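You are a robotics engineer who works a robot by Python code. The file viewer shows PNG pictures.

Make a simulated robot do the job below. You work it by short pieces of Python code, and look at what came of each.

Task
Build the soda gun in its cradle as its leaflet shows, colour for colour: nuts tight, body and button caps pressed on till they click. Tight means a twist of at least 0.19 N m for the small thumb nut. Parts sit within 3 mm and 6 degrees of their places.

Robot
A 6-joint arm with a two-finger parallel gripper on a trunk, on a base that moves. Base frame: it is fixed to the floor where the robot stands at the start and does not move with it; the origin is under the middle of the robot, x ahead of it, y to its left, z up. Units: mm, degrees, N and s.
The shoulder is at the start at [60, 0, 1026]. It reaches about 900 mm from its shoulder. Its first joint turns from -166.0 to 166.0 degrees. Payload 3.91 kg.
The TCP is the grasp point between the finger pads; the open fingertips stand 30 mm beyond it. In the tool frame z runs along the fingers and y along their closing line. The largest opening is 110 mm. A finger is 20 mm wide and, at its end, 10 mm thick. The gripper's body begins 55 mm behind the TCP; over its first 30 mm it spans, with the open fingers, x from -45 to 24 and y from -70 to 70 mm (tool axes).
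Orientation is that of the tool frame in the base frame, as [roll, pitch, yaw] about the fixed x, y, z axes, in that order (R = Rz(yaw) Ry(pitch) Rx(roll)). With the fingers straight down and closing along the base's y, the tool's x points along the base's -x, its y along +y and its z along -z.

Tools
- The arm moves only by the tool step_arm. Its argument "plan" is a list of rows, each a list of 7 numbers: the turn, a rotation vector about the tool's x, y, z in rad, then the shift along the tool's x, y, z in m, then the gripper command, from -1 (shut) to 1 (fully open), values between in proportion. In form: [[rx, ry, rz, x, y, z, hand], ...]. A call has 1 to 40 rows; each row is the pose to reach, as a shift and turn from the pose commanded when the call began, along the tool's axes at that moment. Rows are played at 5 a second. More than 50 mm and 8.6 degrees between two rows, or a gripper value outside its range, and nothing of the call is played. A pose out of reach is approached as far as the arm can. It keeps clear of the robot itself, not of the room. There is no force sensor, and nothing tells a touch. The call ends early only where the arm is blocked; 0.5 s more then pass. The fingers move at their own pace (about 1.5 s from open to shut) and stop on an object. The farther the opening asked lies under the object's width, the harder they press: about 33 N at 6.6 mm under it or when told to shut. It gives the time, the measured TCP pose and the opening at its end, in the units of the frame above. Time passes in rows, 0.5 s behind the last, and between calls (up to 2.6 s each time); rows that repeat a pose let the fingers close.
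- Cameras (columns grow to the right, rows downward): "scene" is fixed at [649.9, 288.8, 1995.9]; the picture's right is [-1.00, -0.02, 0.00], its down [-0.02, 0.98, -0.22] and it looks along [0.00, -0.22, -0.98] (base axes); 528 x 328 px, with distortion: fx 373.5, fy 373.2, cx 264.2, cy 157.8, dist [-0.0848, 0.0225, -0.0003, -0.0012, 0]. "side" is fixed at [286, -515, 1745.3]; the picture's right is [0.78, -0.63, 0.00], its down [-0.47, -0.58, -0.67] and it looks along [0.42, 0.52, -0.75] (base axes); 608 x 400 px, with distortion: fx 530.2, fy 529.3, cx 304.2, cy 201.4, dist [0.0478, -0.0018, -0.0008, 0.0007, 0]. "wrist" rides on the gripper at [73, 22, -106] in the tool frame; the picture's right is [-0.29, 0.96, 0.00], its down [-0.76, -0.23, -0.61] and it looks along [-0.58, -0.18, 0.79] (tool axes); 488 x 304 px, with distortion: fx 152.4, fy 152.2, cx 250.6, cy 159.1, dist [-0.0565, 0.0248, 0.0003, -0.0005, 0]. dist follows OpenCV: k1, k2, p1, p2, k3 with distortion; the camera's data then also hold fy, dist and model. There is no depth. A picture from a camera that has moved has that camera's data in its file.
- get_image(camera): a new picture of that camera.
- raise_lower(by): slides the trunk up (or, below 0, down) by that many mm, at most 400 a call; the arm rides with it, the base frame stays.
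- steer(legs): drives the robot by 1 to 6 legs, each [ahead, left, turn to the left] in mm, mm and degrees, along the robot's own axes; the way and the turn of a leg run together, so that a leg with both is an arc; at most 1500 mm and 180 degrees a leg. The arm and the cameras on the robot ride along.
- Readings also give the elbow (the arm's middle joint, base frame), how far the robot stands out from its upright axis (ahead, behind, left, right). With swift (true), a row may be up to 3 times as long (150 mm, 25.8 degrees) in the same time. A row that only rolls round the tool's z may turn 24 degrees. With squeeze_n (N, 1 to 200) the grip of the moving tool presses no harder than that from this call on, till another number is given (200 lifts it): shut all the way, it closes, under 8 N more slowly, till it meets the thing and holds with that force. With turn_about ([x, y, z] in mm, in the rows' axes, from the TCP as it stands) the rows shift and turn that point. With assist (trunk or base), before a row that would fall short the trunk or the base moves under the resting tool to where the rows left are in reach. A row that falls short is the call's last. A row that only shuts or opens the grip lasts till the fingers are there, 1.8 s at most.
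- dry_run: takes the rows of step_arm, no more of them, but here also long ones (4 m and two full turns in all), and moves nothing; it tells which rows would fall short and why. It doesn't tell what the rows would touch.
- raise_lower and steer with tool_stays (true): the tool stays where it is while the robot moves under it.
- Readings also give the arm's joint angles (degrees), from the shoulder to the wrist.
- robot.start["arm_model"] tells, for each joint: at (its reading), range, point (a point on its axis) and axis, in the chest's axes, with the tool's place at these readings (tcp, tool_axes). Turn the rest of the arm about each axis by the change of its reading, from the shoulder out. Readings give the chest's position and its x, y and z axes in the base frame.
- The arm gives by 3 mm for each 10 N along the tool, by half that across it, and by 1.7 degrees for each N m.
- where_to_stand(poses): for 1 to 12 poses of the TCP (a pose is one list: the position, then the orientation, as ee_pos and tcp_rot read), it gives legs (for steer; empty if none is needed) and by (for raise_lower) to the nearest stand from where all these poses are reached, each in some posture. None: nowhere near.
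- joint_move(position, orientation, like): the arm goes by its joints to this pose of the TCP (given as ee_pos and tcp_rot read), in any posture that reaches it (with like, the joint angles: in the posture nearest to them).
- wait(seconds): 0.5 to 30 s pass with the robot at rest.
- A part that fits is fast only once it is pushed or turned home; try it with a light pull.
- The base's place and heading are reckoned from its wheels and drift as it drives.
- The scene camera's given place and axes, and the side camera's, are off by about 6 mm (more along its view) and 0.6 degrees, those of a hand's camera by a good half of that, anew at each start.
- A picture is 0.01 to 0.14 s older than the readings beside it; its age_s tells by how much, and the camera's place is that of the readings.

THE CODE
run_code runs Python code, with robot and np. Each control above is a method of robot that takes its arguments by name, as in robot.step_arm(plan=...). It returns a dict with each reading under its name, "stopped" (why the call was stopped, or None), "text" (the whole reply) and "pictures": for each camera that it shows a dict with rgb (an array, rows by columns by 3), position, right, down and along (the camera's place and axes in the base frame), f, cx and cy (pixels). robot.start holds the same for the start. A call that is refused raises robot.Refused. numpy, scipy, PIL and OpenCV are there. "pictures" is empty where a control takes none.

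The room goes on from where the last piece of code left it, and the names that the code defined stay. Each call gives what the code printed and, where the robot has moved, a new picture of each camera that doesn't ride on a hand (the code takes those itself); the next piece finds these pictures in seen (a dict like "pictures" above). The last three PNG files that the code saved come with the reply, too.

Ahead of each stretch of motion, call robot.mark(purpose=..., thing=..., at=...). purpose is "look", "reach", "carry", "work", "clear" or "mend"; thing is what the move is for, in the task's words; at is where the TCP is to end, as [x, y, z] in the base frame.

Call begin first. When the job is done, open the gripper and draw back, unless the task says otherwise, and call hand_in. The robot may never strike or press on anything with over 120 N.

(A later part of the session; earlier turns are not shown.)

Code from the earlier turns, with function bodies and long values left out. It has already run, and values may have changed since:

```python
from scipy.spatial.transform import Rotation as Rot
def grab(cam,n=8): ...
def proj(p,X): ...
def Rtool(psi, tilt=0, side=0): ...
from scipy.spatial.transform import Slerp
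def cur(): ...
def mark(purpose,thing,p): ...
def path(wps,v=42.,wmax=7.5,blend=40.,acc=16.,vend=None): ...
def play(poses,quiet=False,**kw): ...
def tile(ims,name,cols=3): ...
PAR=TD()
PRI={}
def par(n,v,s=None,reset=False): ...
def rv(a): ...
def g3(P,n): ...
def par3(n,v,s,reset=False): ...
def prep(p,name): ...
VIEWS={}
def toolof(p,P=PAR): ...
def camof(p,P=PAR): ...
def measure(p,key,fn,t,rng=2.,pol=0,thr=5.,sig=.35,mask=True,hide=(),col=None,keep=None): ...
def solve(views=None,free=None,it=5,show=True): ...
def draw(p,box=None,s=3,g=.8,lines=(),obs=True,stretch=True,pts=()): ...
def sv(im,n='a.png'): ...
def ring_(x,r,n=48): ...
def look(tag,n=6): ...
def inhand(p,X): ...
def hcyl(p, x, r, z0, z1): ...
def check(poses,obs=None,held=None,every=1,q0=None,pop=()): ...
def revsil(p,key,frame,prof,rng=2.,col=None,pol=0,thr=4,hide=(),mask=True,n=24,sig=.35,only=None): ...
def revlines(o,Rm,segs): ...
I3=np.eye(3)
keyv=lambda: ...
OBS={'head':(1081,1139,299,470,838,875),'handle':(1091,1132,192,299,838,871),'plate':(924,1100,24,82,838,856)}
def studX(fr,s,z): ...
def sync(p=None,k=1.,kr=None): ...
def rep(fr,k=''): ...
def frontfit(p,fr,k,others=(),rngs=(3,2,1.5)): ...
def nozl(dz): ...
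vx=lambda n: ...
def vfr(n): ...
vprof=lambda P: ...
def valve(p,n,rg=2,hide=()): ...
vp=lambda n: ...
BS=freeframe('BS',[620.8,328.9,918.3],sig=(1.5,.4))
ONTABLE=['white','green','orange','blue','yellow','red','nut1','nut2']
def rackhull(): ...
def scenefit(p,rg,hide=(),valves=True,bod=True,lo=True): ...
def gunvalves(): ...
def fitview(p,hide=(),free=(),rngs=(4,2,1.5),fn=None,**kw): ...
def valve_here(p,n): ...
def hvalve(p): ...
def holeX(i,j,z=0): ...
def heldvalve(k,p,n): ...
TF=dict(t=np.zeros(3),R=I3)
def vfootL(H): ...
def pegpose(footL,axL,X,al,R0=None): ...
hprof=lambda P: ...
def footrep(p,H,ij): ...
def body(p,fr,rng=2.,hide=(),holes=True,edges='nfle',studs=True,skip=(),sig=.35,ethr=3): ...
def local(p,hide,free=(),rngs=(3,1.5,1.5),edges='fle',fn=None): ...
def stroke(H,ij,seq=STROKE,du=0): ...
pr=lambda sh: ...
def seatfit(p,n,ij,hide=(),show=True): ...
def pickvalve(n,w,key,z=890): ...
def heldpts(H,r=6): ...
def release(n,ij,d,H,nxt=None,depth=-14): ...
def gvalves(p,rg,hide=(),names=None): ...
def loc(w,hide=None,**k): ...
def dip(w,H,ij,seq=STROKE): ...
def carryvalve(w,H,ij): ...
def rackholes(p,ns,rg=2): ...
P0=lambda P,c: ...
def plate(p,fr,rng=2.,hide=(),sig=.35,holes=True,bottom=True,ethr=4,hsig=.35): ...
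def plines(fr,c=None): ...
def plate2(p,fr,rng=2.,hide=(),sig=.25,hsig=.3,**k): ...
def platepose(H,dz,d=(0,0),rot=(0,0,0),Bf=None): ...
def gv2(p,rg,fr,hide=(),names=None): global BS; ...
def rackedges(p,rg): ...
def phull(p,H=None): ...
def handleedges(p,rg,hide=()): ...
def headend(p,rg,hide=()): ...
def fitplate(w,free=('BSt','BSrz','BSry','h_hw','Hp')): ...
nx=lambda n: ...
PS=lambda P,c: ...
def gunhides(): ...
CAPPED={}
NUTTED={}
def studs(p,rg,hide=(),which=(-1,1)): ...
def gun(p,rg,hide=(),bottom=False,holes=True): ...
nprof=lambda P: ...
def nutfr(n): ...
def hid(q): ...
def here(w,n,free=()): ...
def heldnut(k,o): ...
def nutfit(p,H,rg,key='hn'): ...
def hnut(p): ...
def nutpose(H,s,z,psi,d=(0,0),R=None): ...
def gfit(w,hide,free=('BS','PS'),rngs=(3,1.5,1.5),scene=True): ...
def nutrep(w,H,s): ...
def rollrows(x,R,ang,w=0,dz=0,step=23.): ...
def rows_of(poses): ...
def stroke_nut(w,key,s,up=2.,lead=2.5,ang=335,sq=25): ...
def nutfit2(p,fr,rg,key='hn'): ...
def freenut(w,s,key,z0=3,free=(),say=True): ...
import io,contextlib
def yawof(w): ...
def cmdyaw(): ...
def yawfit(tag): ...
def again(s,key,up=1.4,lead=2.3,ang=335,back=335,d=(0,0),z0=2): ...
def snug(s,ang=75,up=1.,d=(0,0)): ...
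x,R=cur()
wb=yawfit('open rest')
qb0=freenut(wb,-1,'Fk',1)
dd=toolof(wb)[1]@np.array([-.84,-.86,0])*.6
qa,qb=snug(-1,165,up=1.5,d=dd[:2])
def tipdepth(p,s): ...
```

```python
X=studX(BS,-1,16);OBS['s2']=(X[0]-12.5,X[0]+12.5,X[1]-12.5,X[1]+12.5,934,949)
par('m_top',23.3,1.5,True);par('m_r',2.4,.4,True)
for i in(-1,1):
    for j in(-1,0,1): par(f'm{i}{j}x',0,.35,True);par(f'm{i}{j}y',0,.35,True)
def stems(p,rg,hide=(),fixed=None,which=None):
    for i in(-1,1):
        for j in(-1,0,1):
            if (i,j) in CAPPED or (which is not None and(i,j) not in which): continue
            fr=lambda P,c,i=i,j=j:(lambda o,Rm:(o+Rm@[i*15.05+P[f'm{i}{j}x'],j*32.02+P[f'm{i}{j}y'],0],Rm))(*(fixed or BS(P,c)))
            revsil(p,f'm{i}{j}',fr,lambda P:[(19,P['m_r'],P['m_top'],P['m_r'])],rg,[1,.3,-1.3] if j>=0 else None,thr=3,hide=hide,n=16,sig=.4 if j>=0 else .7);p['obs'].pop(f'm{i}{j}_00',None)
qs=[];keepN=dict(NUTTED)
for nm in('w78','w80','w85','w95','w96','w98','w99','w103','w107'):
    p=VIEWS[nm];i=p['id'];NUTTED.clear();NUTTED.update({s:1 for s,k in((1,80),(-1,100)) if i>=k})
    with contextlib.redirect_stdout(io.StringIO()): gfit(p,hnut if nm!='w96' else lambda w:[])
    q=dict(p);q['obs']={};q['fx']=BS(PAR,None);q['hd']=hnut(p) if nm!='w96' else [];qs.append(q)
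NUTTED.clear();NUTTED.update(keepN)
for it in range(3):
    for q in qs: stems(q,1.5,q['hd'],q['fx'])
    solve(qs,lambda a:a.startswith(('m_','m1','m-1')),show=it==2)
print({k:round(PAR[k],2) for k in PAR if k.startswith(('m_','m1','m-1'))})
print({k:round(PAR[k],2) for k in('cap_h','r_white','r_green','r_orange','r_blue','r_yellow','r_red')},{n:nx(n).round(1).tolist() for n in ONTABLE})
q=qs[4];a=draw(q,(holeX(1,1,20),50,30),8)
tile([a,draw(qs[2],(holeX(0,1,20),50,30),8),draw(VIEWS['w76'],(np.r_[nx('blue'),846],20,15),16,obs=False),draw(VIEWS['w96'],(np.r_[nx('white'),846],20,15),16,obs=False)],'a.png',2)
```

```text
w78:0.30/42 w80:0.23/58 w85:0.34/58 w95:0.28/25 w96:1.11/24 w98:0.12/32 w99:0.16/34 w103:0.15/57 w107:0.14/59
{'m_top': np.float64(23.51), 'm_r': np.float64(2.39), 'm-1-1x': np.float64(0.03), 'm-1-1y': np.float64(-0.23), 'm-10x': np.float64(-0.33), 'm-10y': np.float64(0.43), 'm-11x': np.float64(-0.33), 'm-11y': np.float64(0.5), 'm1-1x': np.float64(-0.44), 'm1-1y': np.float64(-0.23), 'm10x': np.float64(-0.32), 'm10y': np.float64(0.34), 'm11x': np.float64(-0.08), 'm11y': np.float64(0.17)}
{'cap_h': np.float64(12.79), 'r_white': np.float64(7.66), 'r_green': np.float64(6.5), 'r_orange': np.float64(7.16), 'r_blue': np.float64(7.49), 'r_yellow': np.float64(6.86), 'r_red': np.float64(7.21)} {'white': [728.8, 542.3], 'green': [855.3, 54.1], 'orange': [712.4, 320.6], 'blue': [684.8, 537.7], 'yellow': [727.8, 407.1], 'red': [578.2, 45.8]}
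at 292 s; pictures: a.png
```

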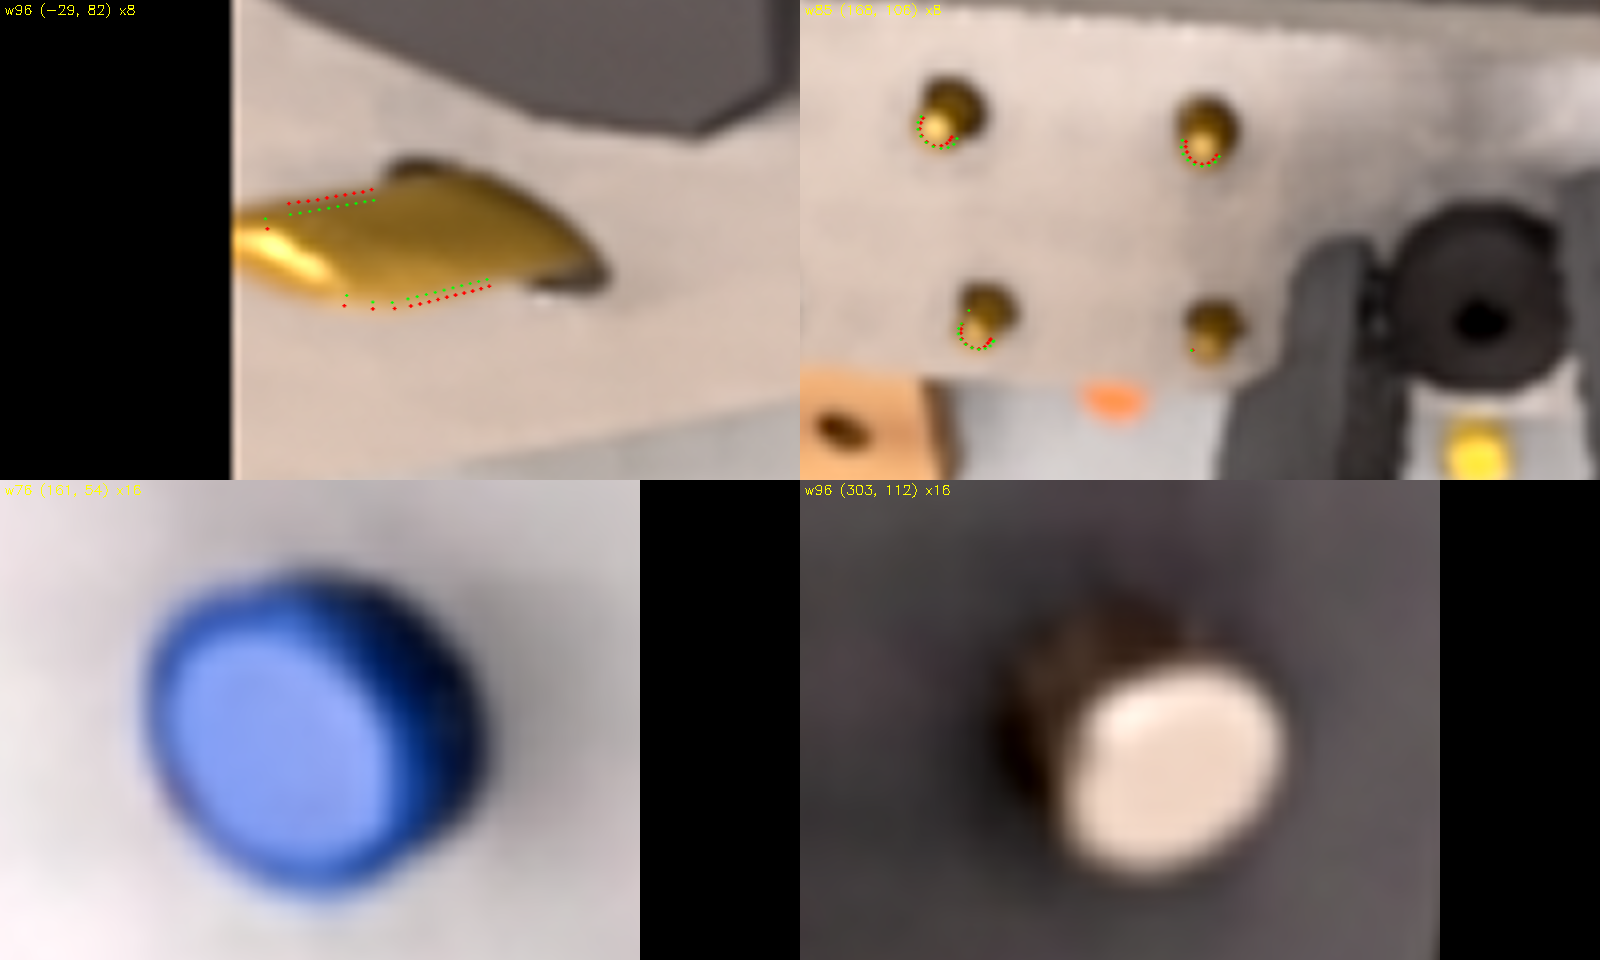

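```python
x,R=cur();hov=np.r_[nx('white'),898];R0=Rtool(100);psi0=cmdyaw()
ps=path([(x+[0,0,36],Rtool(psi0+8),34),([690,450,1000],Rtool(62),30),(hov+[-6,-8,42],Rtool(94),28),(hov,R0,28)],vend=12,wmax=8.3,acc=18)
check(ps[1:]);check([(np.r_[nx('white'),872],R0,24)],q0=[-20,50,0,100,0,30,110.],pop=('Tfing',))
mark('reach','white button cap',np.r_[nx('white'),872.5])
play(ps,squeeze_n=200)
w=look('white hover');wc1=w;gfit(w,lambda w:[],free=())
sv(draw(w,None,4))
```

```text
14 rows; max dq 7 qmin [-20.0, 19.0, 0.0, 93.0, -0.0, 33.0, 115.0] qmax [21.0, 52.0, 0.0, 127.0, 0.0, 41.0, 160.0] end [-20.0, 52.0, 0.0, 93.0, -0.0, 35.0, 115.0]
   s2fing:17@0 s1fing:22@4 v5fing:24@0 v2fing:25@0 v1fing:29@3 v4fing:29@2 Tfing:30@13
1 rows; max dq 8 qmin [-20.0, 56.0, 0.0, 92.0, -0.0, 32.0, 115.0] qmax [-20.0, 56.0, 0.0, 92.0, -0.0, 32.0, 115.0] end [-20.0, 56.0, 0.0, 92.0, -0.0, 32.0, 115.0]
   Lpalm:21@0 Lfing:23@0 Lblock:68@0 Lflange:77@0 Tpalm:89@0 headpalm:96@0 Lcam:101@0
t 295.6 meas [730.6 542.5 898.1] err [1.8 0.2 0.1] rot [-0.08, -0.12, -0.34] w 28.4 q [-20, 52, 0, 93, 0, 35, 116] 
w108 res 0.38 dt [-0.23, -0.62, -0.67] dr [0.03, -0.02, 0.01] BS [621.63, 327.52, 917.85] [0.28, 0.33, -0.34] PS [np.float64(0.16), np.float64(-0.04), np.float64(-0.04)]
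at 296 s; pictures: scene, side, a.png
```

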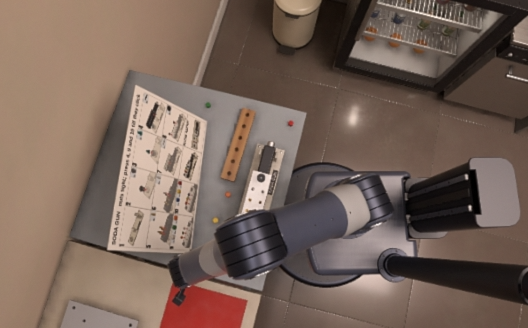

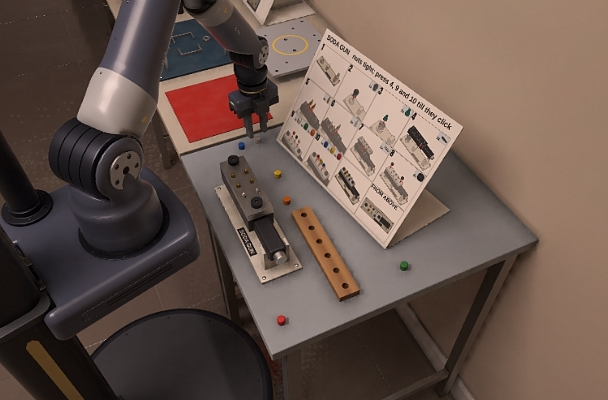

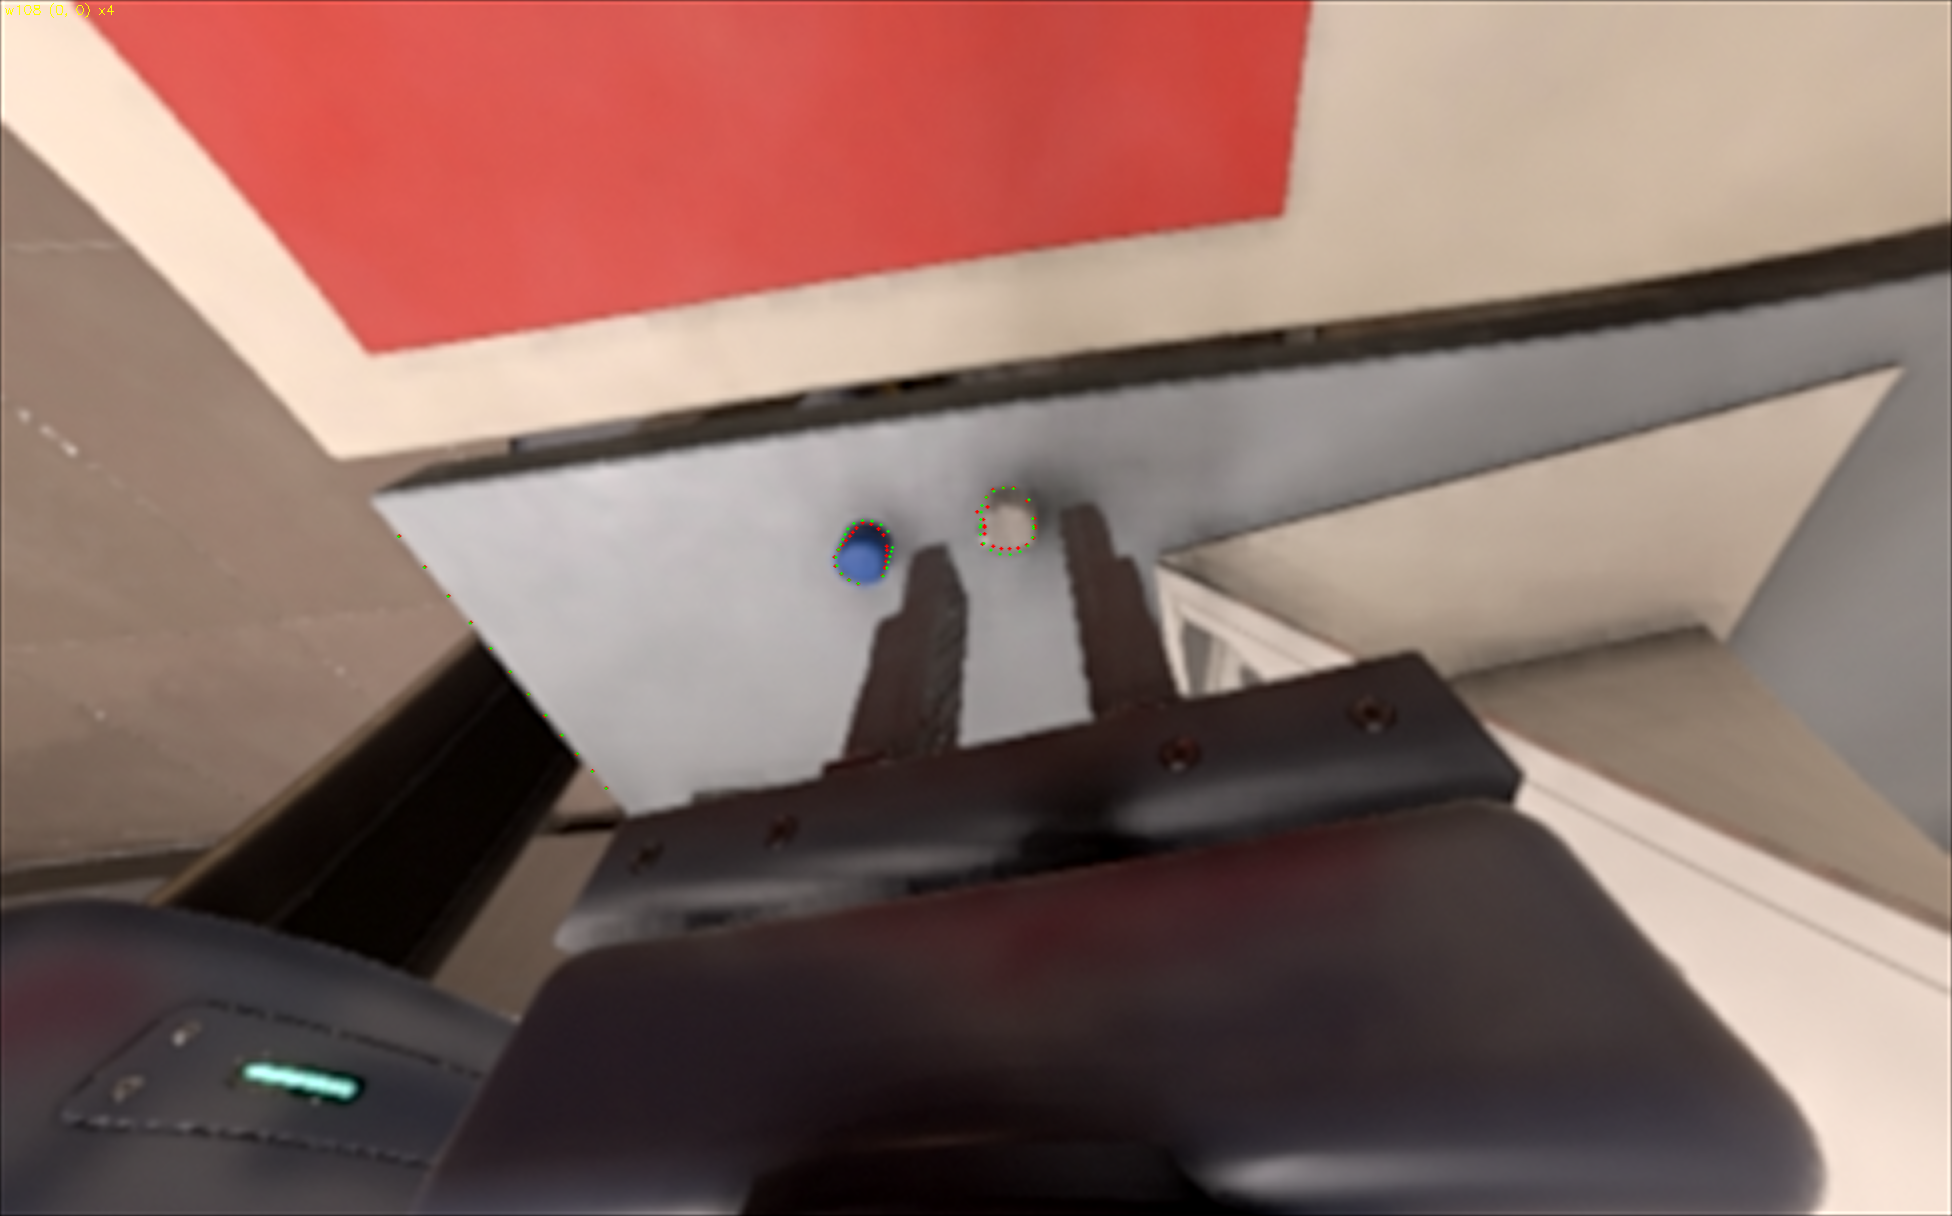

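```python
par('cap_r',7.5,.4,True)
def hcap(p): return [hcyl(p,[0,0],9,17,35)]
def pickcap(n,w,R0,z=872.6,k=.7):
    sync(w,k=k,kr=.5);x=np.r_[nx(n),z]
    play(path([(x,R0,23)],v=20,vend=9)+[(x,R0,0)])
    w=look(n+' held');ONTABLE.remove(n);gfit(w,hcap,free=())
    h=inhand(w,np.r_[nx(n),PAR['zt']]);print('expected base in hand',h.round(2).tolist());return w,h
w,h=pickcap('white',w,R0);wc2=w
c=camof(w);L=revlines(c['t']+c['R']@(h*[1,0,1]),I3,[(0,7.5,12.8,7.5)])
tile([draw(w,(252,140,30,26),14,g=.8,obs=False),draw(w,(252,140,30,26),14,g=.8,lines=L,obs=False)],'a.png',2)
```

```text
true-cmd [1.24, 0.34, -0.13] rot [-0.06, -0.21, -0.22]
t 297.0 meas [730.3 543.7 873.3] err [1.5 1.4 0.7] rot [0.39, 0.07, -0.24] w 14.6 q [-20, 55, 0, 92, 0, 32, 115] 
w109 res 0.27 dt [1.23, -0.12, 0.64] dr [0.05, -0.03, 0.04] BS [621.63, 327.52, 917.85] [0.28, 0.33, -0.34] PS [np.float64(0.16), np.float64(-0.04), np.float64(-0.04)]
expected base in hand [-0.96, -2.32, 33.98]
at 297 s; pictures: scene, side, a.png
```

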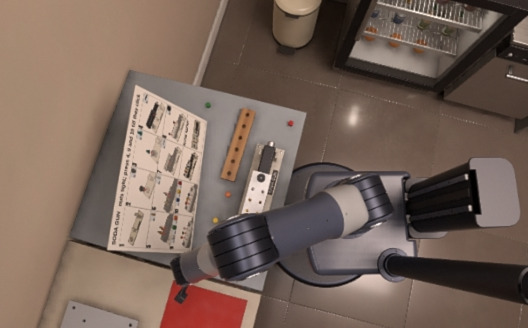

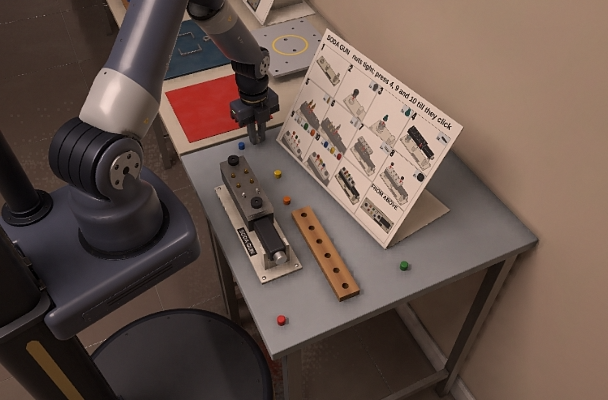

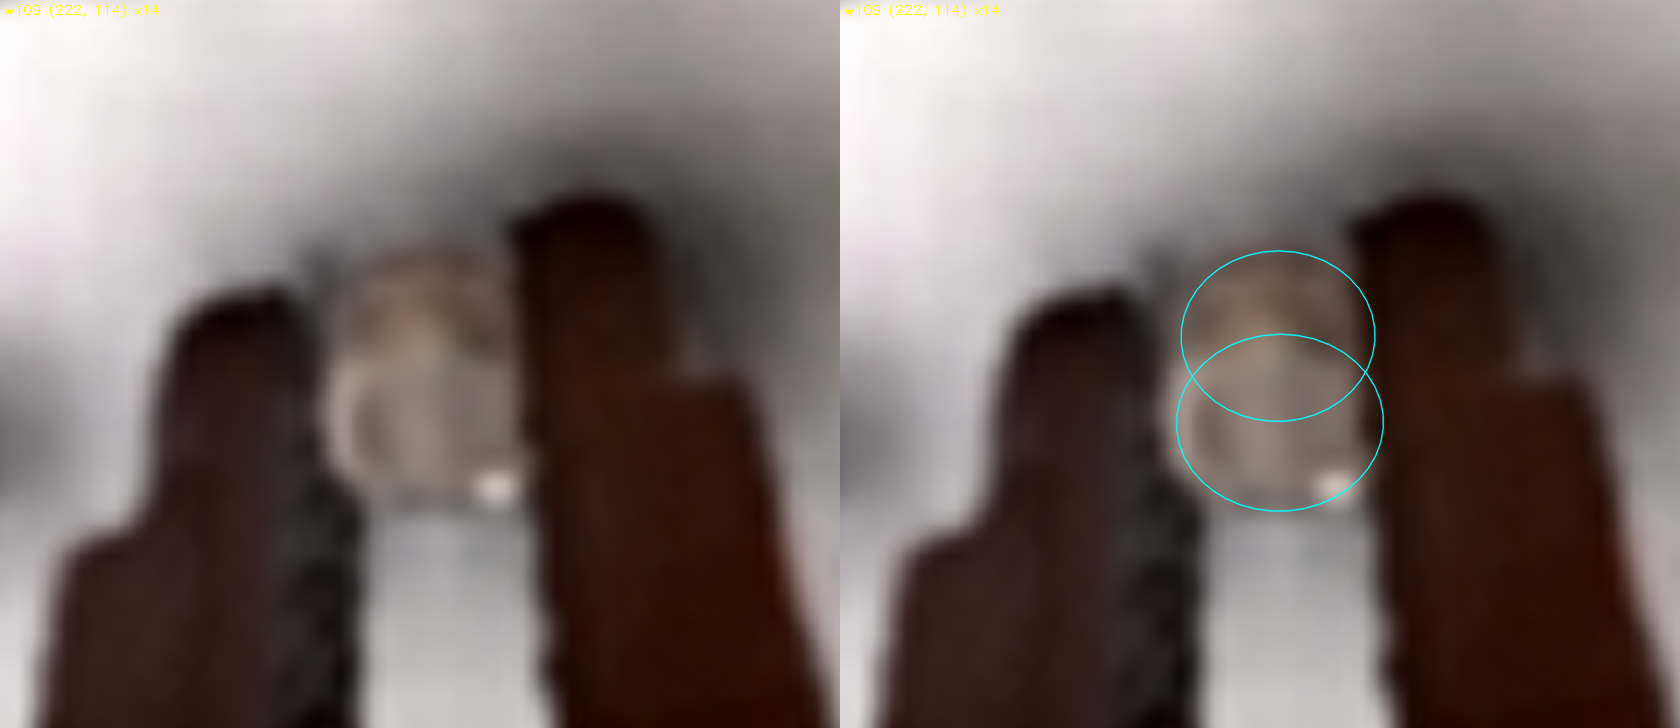

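```python
par('cap_r',7.9,.25,True);par('cap_h',12.5,.7,True)
def heldcap(k,h):
    par3(k,[h[0],0,h[2]],1.,True);PRI[k+'y']=(-.15,.2);PRI[k+'z']=(h[2],.3)
    return lambda P,c:(c['t']+c['R']@g3(P,k),c['R']@np.diag([1.,-1,-1]))
cprof=lambda P:[(0,P['cap_r'],P['cap_h']-1.,P['cap_r']),(P['cap_h']-1.,P['cap_r'],P['cap_h'],P['cap_r']-1.)]
def stemX(ij,z=0): o,Rm=BS(PAR,None);i,j=ij;return o+Rm@[i*15.05+.7*PAR[f'm{i}{j}x'],j*32.02+.7*PAR[f'm{i}{j}y'],PAR['m_top']+z]
def cappose(H,ij,dv,z,al,R0=None,du=0):
    o,Rm=H(PAR,TF);return pegpose(o,Rm[:,2],stemX(ij,z)+[du,dv,0],al,R0)
CP=np.vstack([ring_([0,0,z],8,12) for z in(21,34)])
def carrycap(n,w,H,ij,via,R0=None):
    sync(w,k=.4,kr=.3);x,R=cur();ph,Rh=cappose(H,ij,-1.1,7,12,R0)
    ps=path([(x+[0,0,45],R,0)]+via(x,R,ph,Rh)+[(ph+[0,-2,22],Rh,0),(ph,Rh,0)],vend=9,wmax=8.3,acc=18)
    check(ps,held=CP,pop=('Tfing','Theld','greenfing','greenheld'))
    mark('carry',n+' button cap',cappose(H,ij,0,-6,0,R0)[0]);play(ps)
    w=look(n+' over');gfit(w,hcap);return w
def mid(R,Rh,t): return Slerp([0,1],Rot.from_matrix(np.array([R,Rh])))(t).as_matrix()
HC=heldcap('Ca',h)
w=carrycap('white',w,HC,(1,-1),lambda x,R,ph,Rh:[([700,470,1005],mid(R,Rh,.35),0)]);wc3=w
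c=camof(w);o,Rm=HC(PAR,c);print('cap base - stem top',(o-stemX((1,-1))).round(2).tolist())
tile([draw(w,(252,110,90,70),5),draw(w,(252,140,30,26),14,g=.8,lines=revlines(o,Rm,cprof(PAR)),obs=False)],'a.png',2)
```

```text
true-cmd [2.11, 1.12, 1.07] rot [0.39, -0.02, -0.14]
15 rows; max dq 16 qmin [-20.0, 21.0, 0.0, 92.0, 0.0, 34.0, -28.0] qmax [25.0, 54.0, 0.0, 125.0, 22.0, 38.0, 115.0] end [25.0, 25.0, 0.0, 125.0, 22.0, 34.0, -28.0]
   v2held:7@14 v2fing:10@14 s2fing:11@14 headheld:12@14 s2held:14@13 headfing:16@14 v5fing:19@14
t 301.1 meas [635.2 287.3 980.7] err [-0.2  0.4 -0.7] rot [-0.0, 0.1, 0.06] w 14.6 q [24, 25, 0, 125, 22, 34, -28] 
w110 res 0.15 dt [-0.45, -1.05, 0.63] dr [-0.02, -0.04, 0.03] BS [621.57, 327.96, 917.85] [0.23, 0.42, -0.16] PS [np.float64(0.14), np.float64(0.07), np.float64(0.02)]
cap base - stem top [-0.64, -1.91, 7.19]
at 301 s; pictures: scene, side, a.png
```

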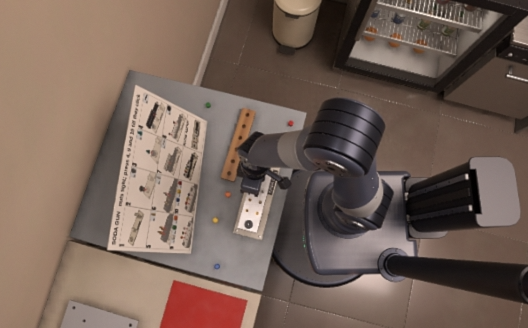

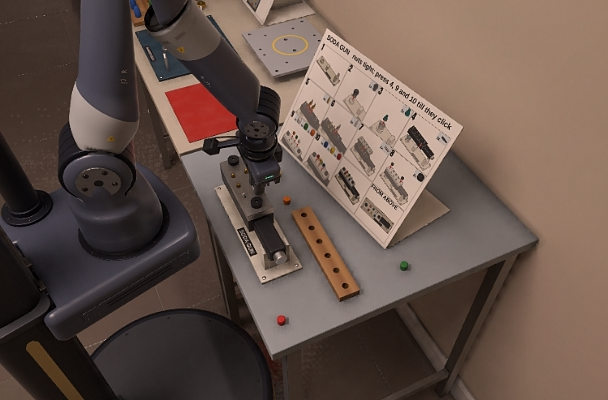

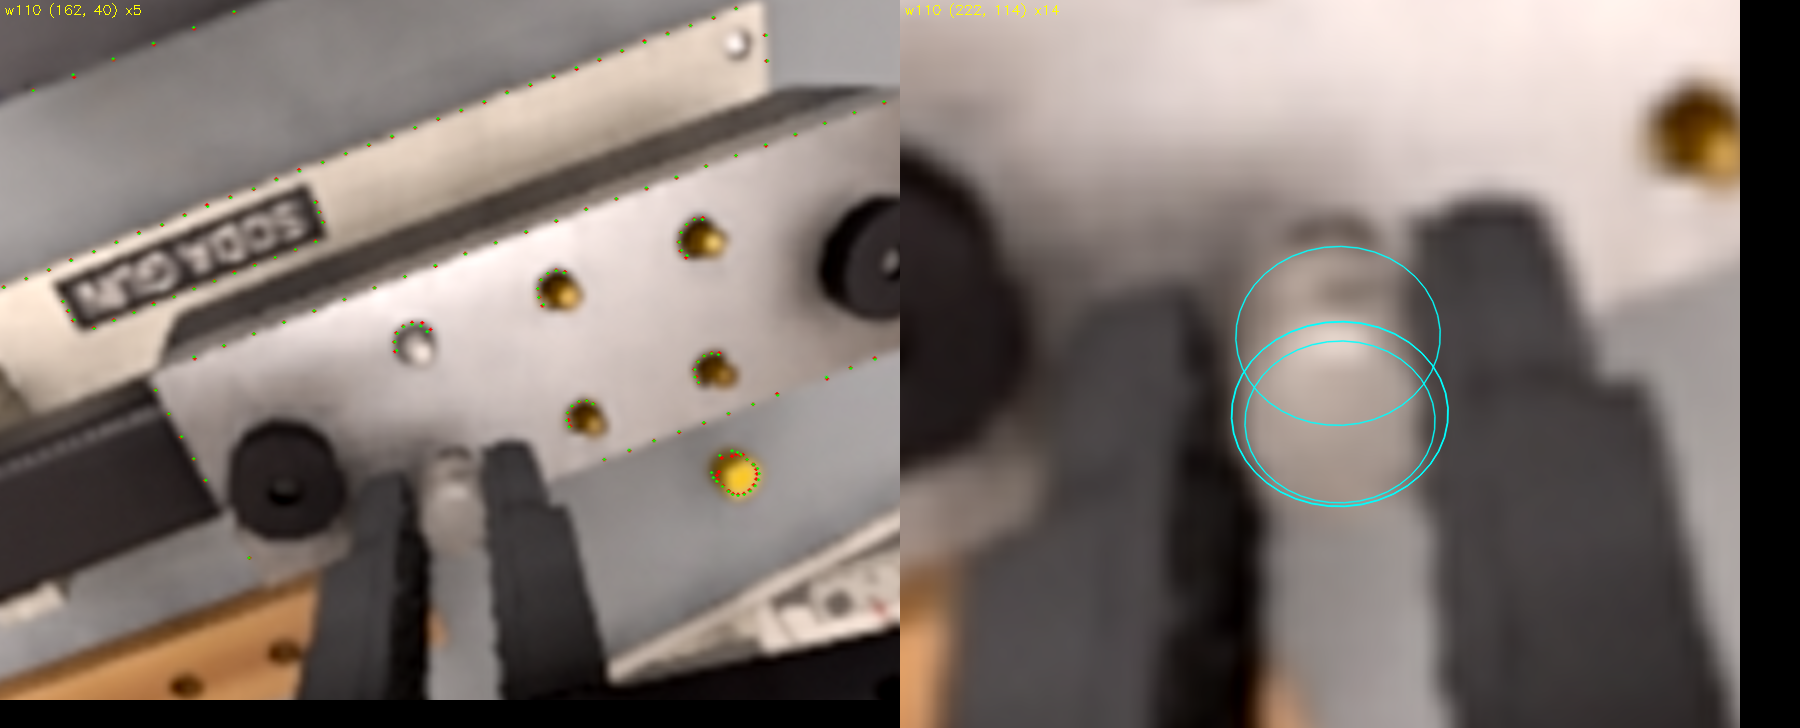

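```python
def capfit(p,H,rg,col,thr=1.):
    c=camof(p);W=lambda P,c,L:(lambda o,Rm:L@Rm.T+o)(*H(P,c));o,Rm=H(PAR,c);d=Rm.T@(c['position']-o);a=np.arctan2(d[1],d[0])
    cir=lambda z,r:(lambda P,c,t:W(P,c,np.c_[r(P)*np.cos(t),r(P)*np.sin(t),z(P)+0*t]))
    measure(p,'cfar',cir(lambda P:P['cap_h']-.4,lambda P:P['cap_r']-.2),a+np.pi+np.linspace(-1.2,1.2,15),rg,-1,thr,.35,col=col)
    measure(p,'clow',cir(lambda P:0,lambda P:P['cap_r']),a+np.linspace(-1.2,1.2,15),rg,-1,thr,.35,col=col)
qs=[dict(wc2),dict(wc3)]
for q in qs: q['obs']={}
for rg in(2,1.5):
    for q in qs: capfit(q,HC,rg,[1,0,-1],.8)
    qs[1]['obs'].pop('clow',None)
    solve(qs,lambda a:a.startswith(('Ca','cap_')),show=True)
print(g3(PAR,'Ca').round(2).tolist(),PAR['cap_r'],PAR['cap_h'])
def chroma(p):
    q=dict(p);f=p['f64'];d=(f[...,0]-f[...,2])/(f.mean(-1)+8);q['f64']=np.repeat(np.clip(d*600+60,0,255)[...,None],3,-1);q['rgb']=q['f64'].astype(np.uint8);return q
tile([draw(q,(252,140,20,20),16) for q in qs]+[draw(chroma(q),(252,140,20,20),16) for q in qs],'a.png',2)
```

```text
w109:0.25/10 w110:0.97/3
w109:0.25/10 w110:0.96/3
[-1.11, -0.04, 34.01] 7.8740997664344965 12.509436318941011
at 301 s; pictures: a.png
```

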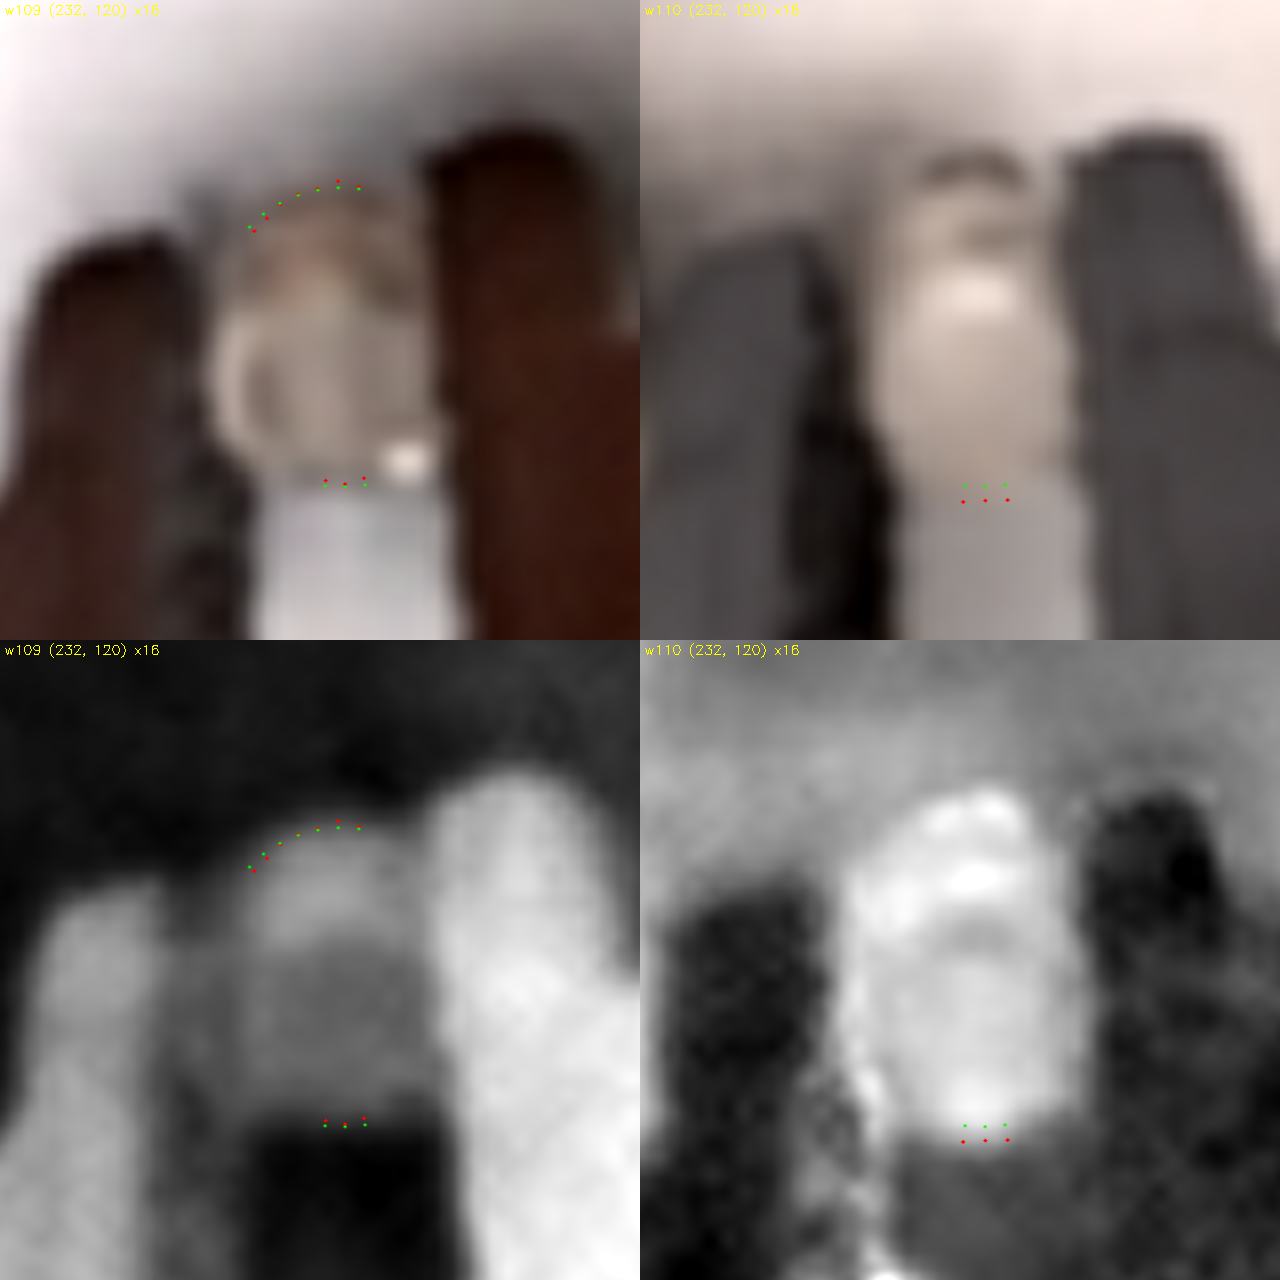

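```python
CSTROKE=[(-1.1,3.5,12),(-1.1,.7,12),(-1.,-1.3,12),(.1,-1.8,12),(1.,-2.2,9),(.9,-2.8,5),(.4,-3.6,1.5),(0,-4.5,0)]
def caprep(w,H,ij):
    o,Rm=H(PAR,camof(w));d=o-stemX(ij);print('cap base - stem top',d.round(2).tolist(),'cmd deficit',round(toolof(w)[0][2]-cur()[0][2],2));return d
def capdip(w,H,ij,R0=None,seq=CSTROKE):
    sync(w,k=1,kr=.5);play([(*cappose(H,ij,*a,R0),0) for a in seq])
    w=look('cap on');gfit(w,hcap);d=caprep(w,H,ij);c=camof(w);o,Rm=H(PAR,c)
    tile([draw(w,(252,110,90,70),5),draw(w,(252,140,30,26),13,g=.8,lines=revlines(o,Rm,cprof(PAR))[::3],obs=False)],'a.png',2);return w,d
w,d=capdip(w,HC,(1,-1));wc4=w
```

```text
true-cmd [-0.56, -0.25, 0.2] rot [-0.03, 0.08, 0.07]
t 303.0 meas [636.5 298.3 970.9] err [1.2 2.6 0.3] rot [-0.1, -0.0, 0.06] w 14.6 q [13, 26, 0, 126, 0, 28, 2] 
w111 res 0.18 dt [-0.33, -1.68, -0.06] dr [0.08, -0.04, 0.04] BS [621.45, 328.24, 917.93] [0.18, 0.42, -0.15] PS [np.float64(0.11), np.float64(0.14), np.float64(0.03)]
cap base - stem top [1.41, 0.75, -4.72] cmd deficit -0.11
at 303 s; pictures: scene, side, a.png
```

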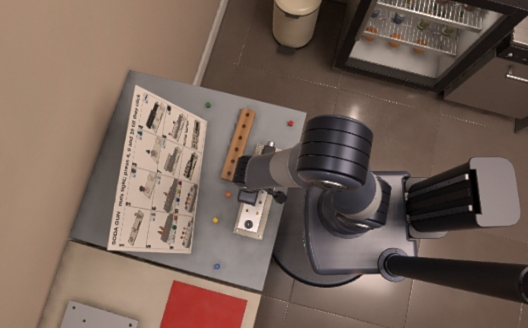

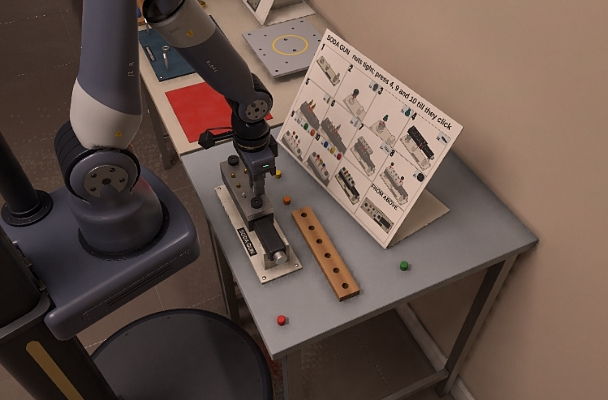

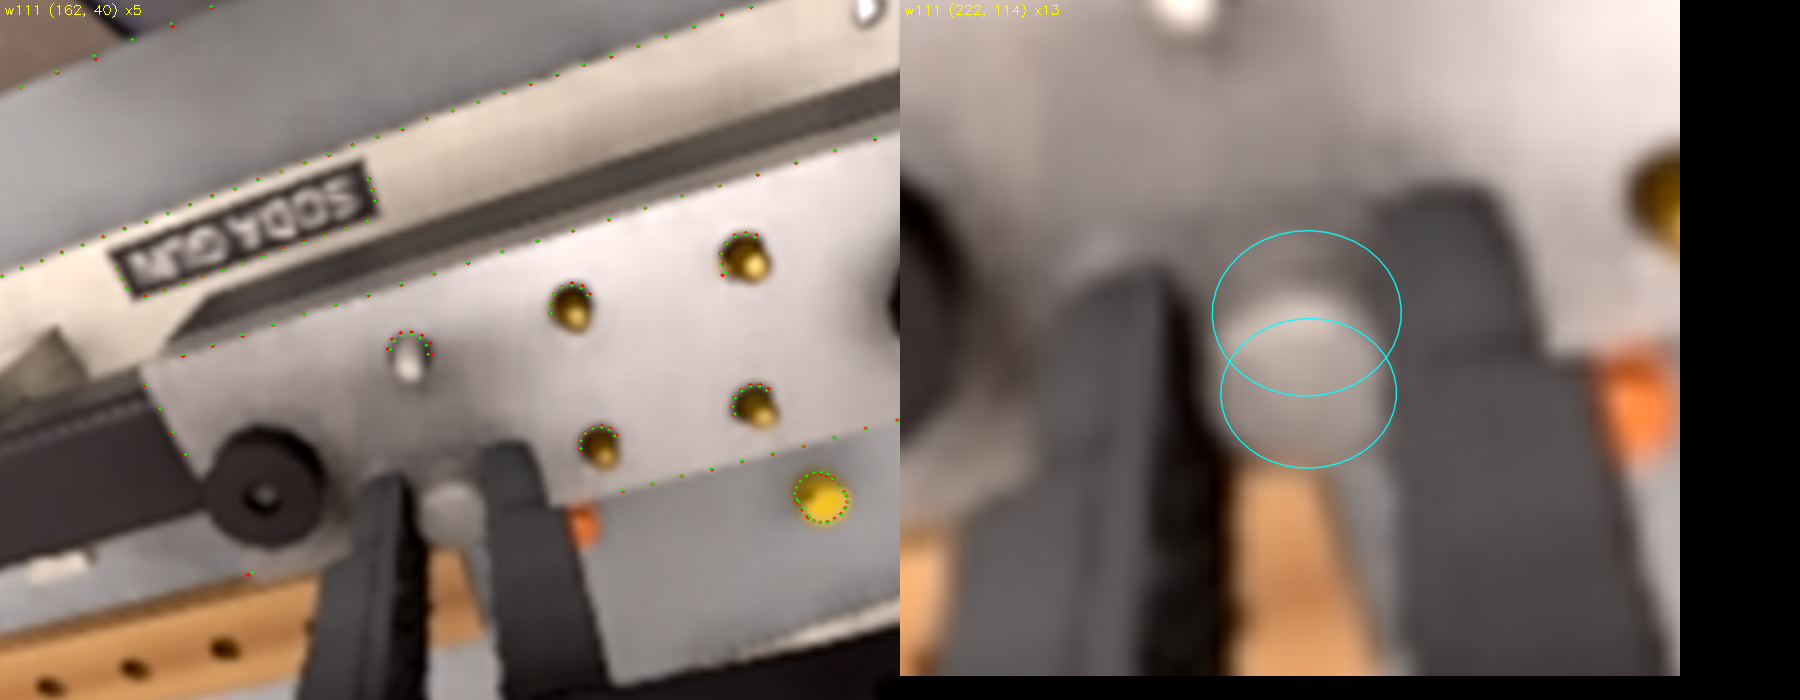

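```python
x,R=cur();mark('work','white button cap',x-[0,0,3])
x=x+[-.6,-.5,0]
play([(x-[0,0,z],R,0) for z in(2,5,8,11)])
w=look('cap pressed');wc5=w;gfit(w,hcap);d=caprep(w,HC,(1,-1));c=camof(w);o,Rm=HC(PAR,c)
tile([draw(w,(252,110,90,70),5),draw(w,(252,140,30,26),13,g=.8,lines=revlines(o,Rm,cprof(PAR))[::3],obs=False)],'a.png',2)
```

```text
t 304.1 meas [637.  297.6 966.6] err [2.4 2.4 7. ] rot [0.0, -0.2, 0.06] w 15.0 q [13, 27, 0, 126, 0, 27, 1] 
w112 res 0.17 dt [-0.57, -0.98, 0.94] dr [-0.04, -0.05, -0.01] BS [621.55, 328.1, 917.91] [0.19, 0.46, -0.16] PS [np.float64(0.14), np.float64(0.1), np.float64(0.02)]
cap base - stem top [1.32, 0.28, -6.71] cmd deficit 8.86
at 304 s; pictures: scene, side, a.png
```

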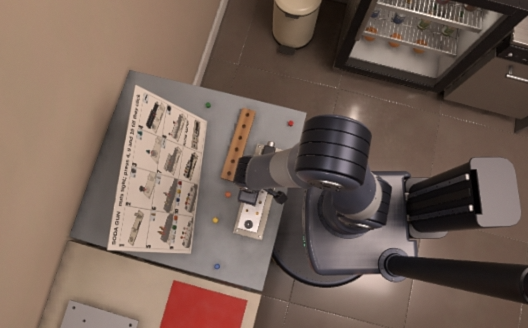

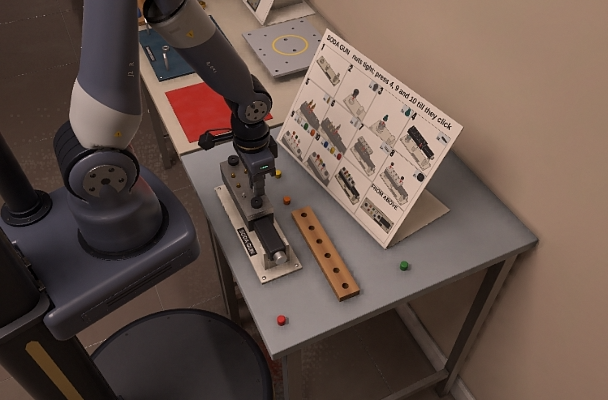

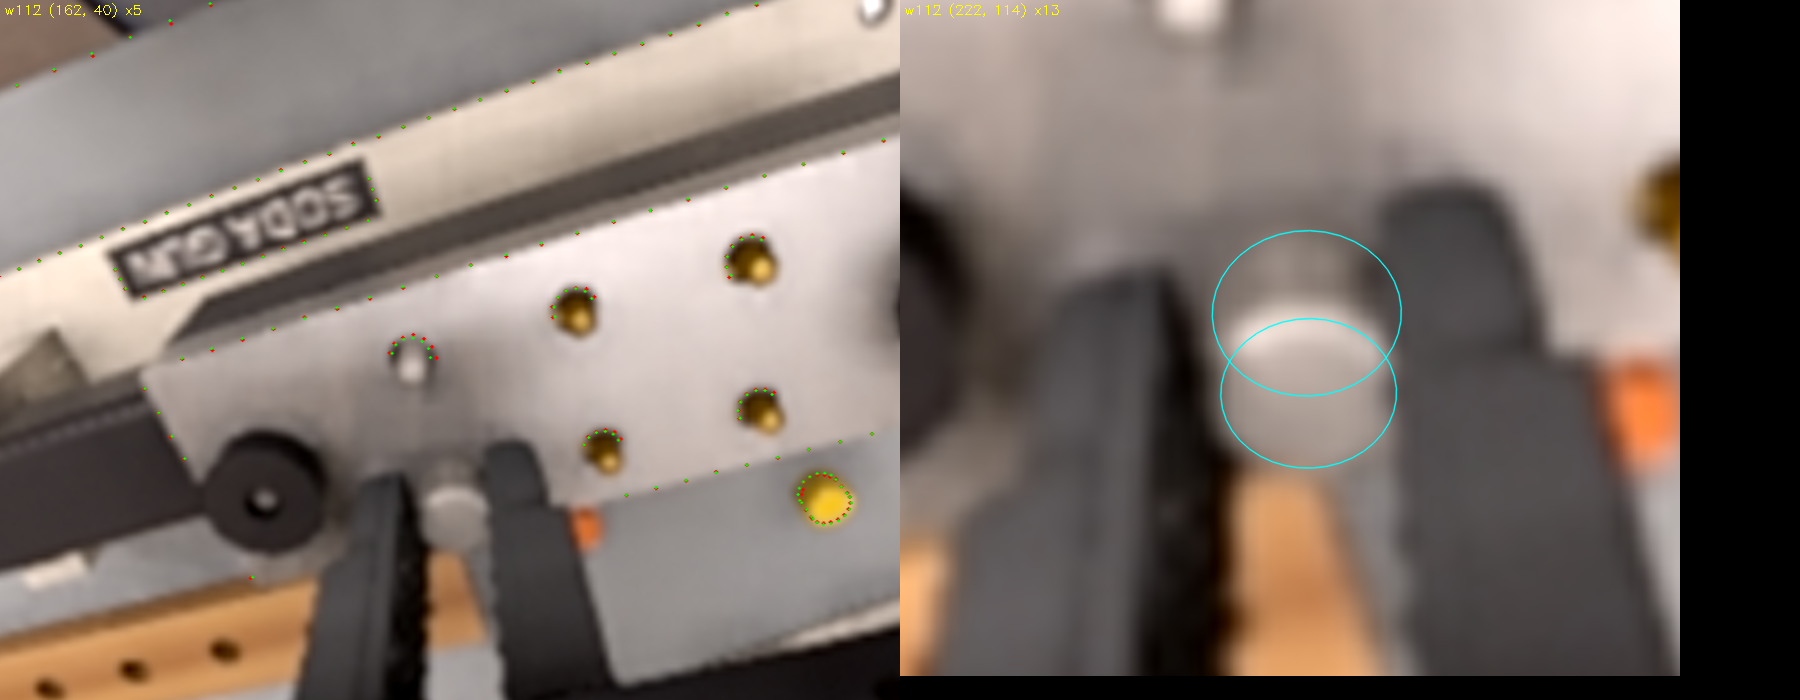

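```python
def cappull(w,up=4.5,sq=3):
    x,R=cur();dz=toolof(w)[0][2]-x[2]
    play([(x+[0,0,dz*.6],R,0),(x+[0,0,dz-.5],R,0)],quiet=True)
    play([(x+[0,0,dz],R,0),(x+[0,0,dz+up/2],R,0),(x+[0,0,dz+up],R,0)],squeeze_n=sq)
    w2=look('cap pull');gfit(w2,hcap);print('hand rose',round(toolof(w2)[0][2]-toolof(w)[0][2],2));return w2
def caplines(ij,z): return revlines(stemX(ij,z),I3,cprof(PAR))[::3]
w2=cappull(w);wc6=w2;c=camof(w2);o,Rm=HC(PAR,c)
tile([draw(w2,(252,140,30,26),13,g=.8,lines=revlines(o,Rm,cprof(PAR))[::3],obs=False),draw(w2,(252,140,30,26),13,g=.8,lines=caplines((1,-1),-6),obs=False)],'a.png',2)
```

```text
t 305.8 meas [636.9 296.  972.6] err [ 2.3  0.8 -0.4] rot [0.0, -0.1, 0.06] w 15.3 q [14, 26, 0, 126, 0, 28, 1] 
w113 res 0.17 dt [-1.11, -1.25, -1.31] dr [0.06, -0.03, -0.03] BS [621.23, 327.98, 917.93] [0.2, 0.41, -0.06] PS [np.float64(0.06), np.float64(0.07), np.float64(0.06)]
hand rose 2.9
at 306 s; pictures: scene, side, a.png
```

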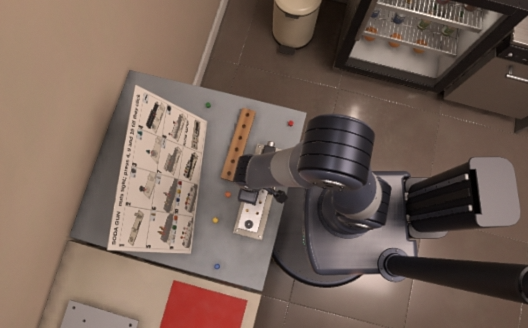

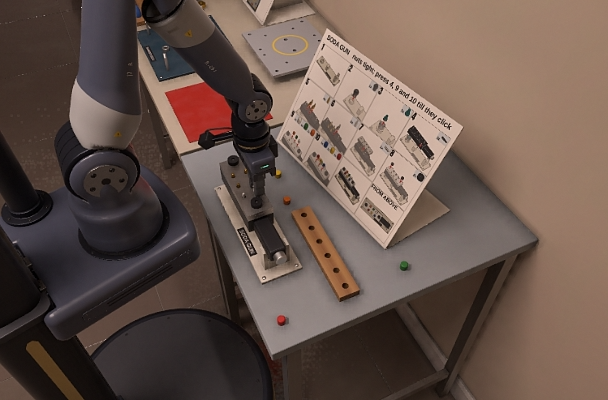

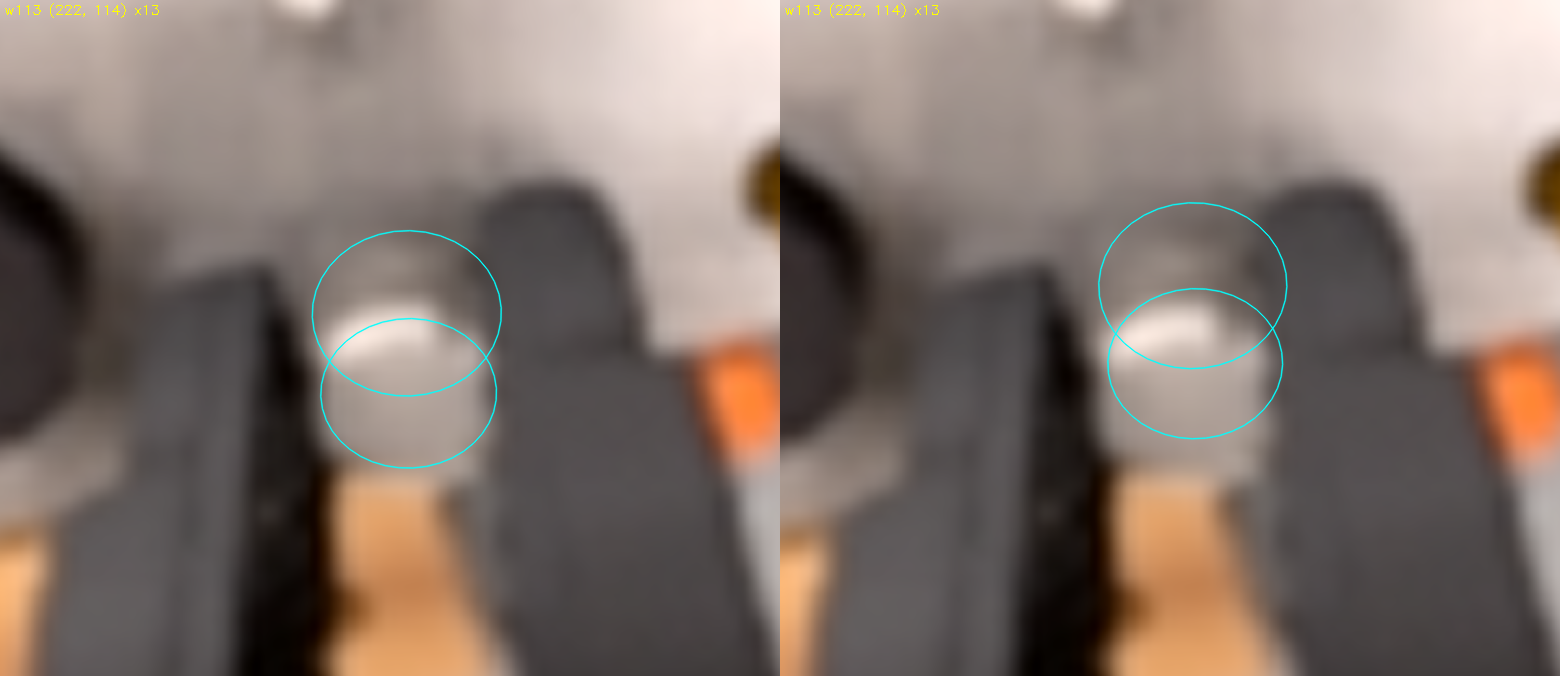

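```python
x,R=cur();play([(x+[0,0,2.5],R,0),(x+[0,0,5],R,0)])
w3=look('cap pull2');gfit(w3,hcap);print('hand rose',round(toolof(w3)[0][2]-toolof(wc5)[0][2],2),'deficit',toolof(w3)[0][2]-cur()[0][2]);wc7=w3;c=camof(w3);o,Rm=HC(PAR,c)
D=prep(grab('side',8),'D72')
tile([draw(w3,(252,140,30,26),13,g=.8,lines=revlines(o,Rm,cprof(PAR))[::3],obs=False),draw(w3,(252,140,30,26),13,g=.8,lines=caplines((1,-1),-6),obs=False)],'a.png',2)
sv(draw(D,(holeX(0,-1,20),30,25),14),'b.png')
```

```text
t 306.6 meas [635.5 295.6 977. ] err [ 0.8  0.4 -1. ] rot [0.0, -0.1, 0.06] w 15.3 q [14, 24, 0, 126, 0, 30, 1] 
w114 res 0.17 dt [0.01, -0.86, 0.24] dr [-0.02, -0.05, -0.01] BS [621.24, 327.9, 917.86] [0.18, 0.37, -0.05] PS [np.float64(0.06), np.float64(0.05), np.float64(0.06)]
hand rose 9.6 deficit 0.09998182424135393
at 307 s; pictures: scene, side, a.png, b.png
```

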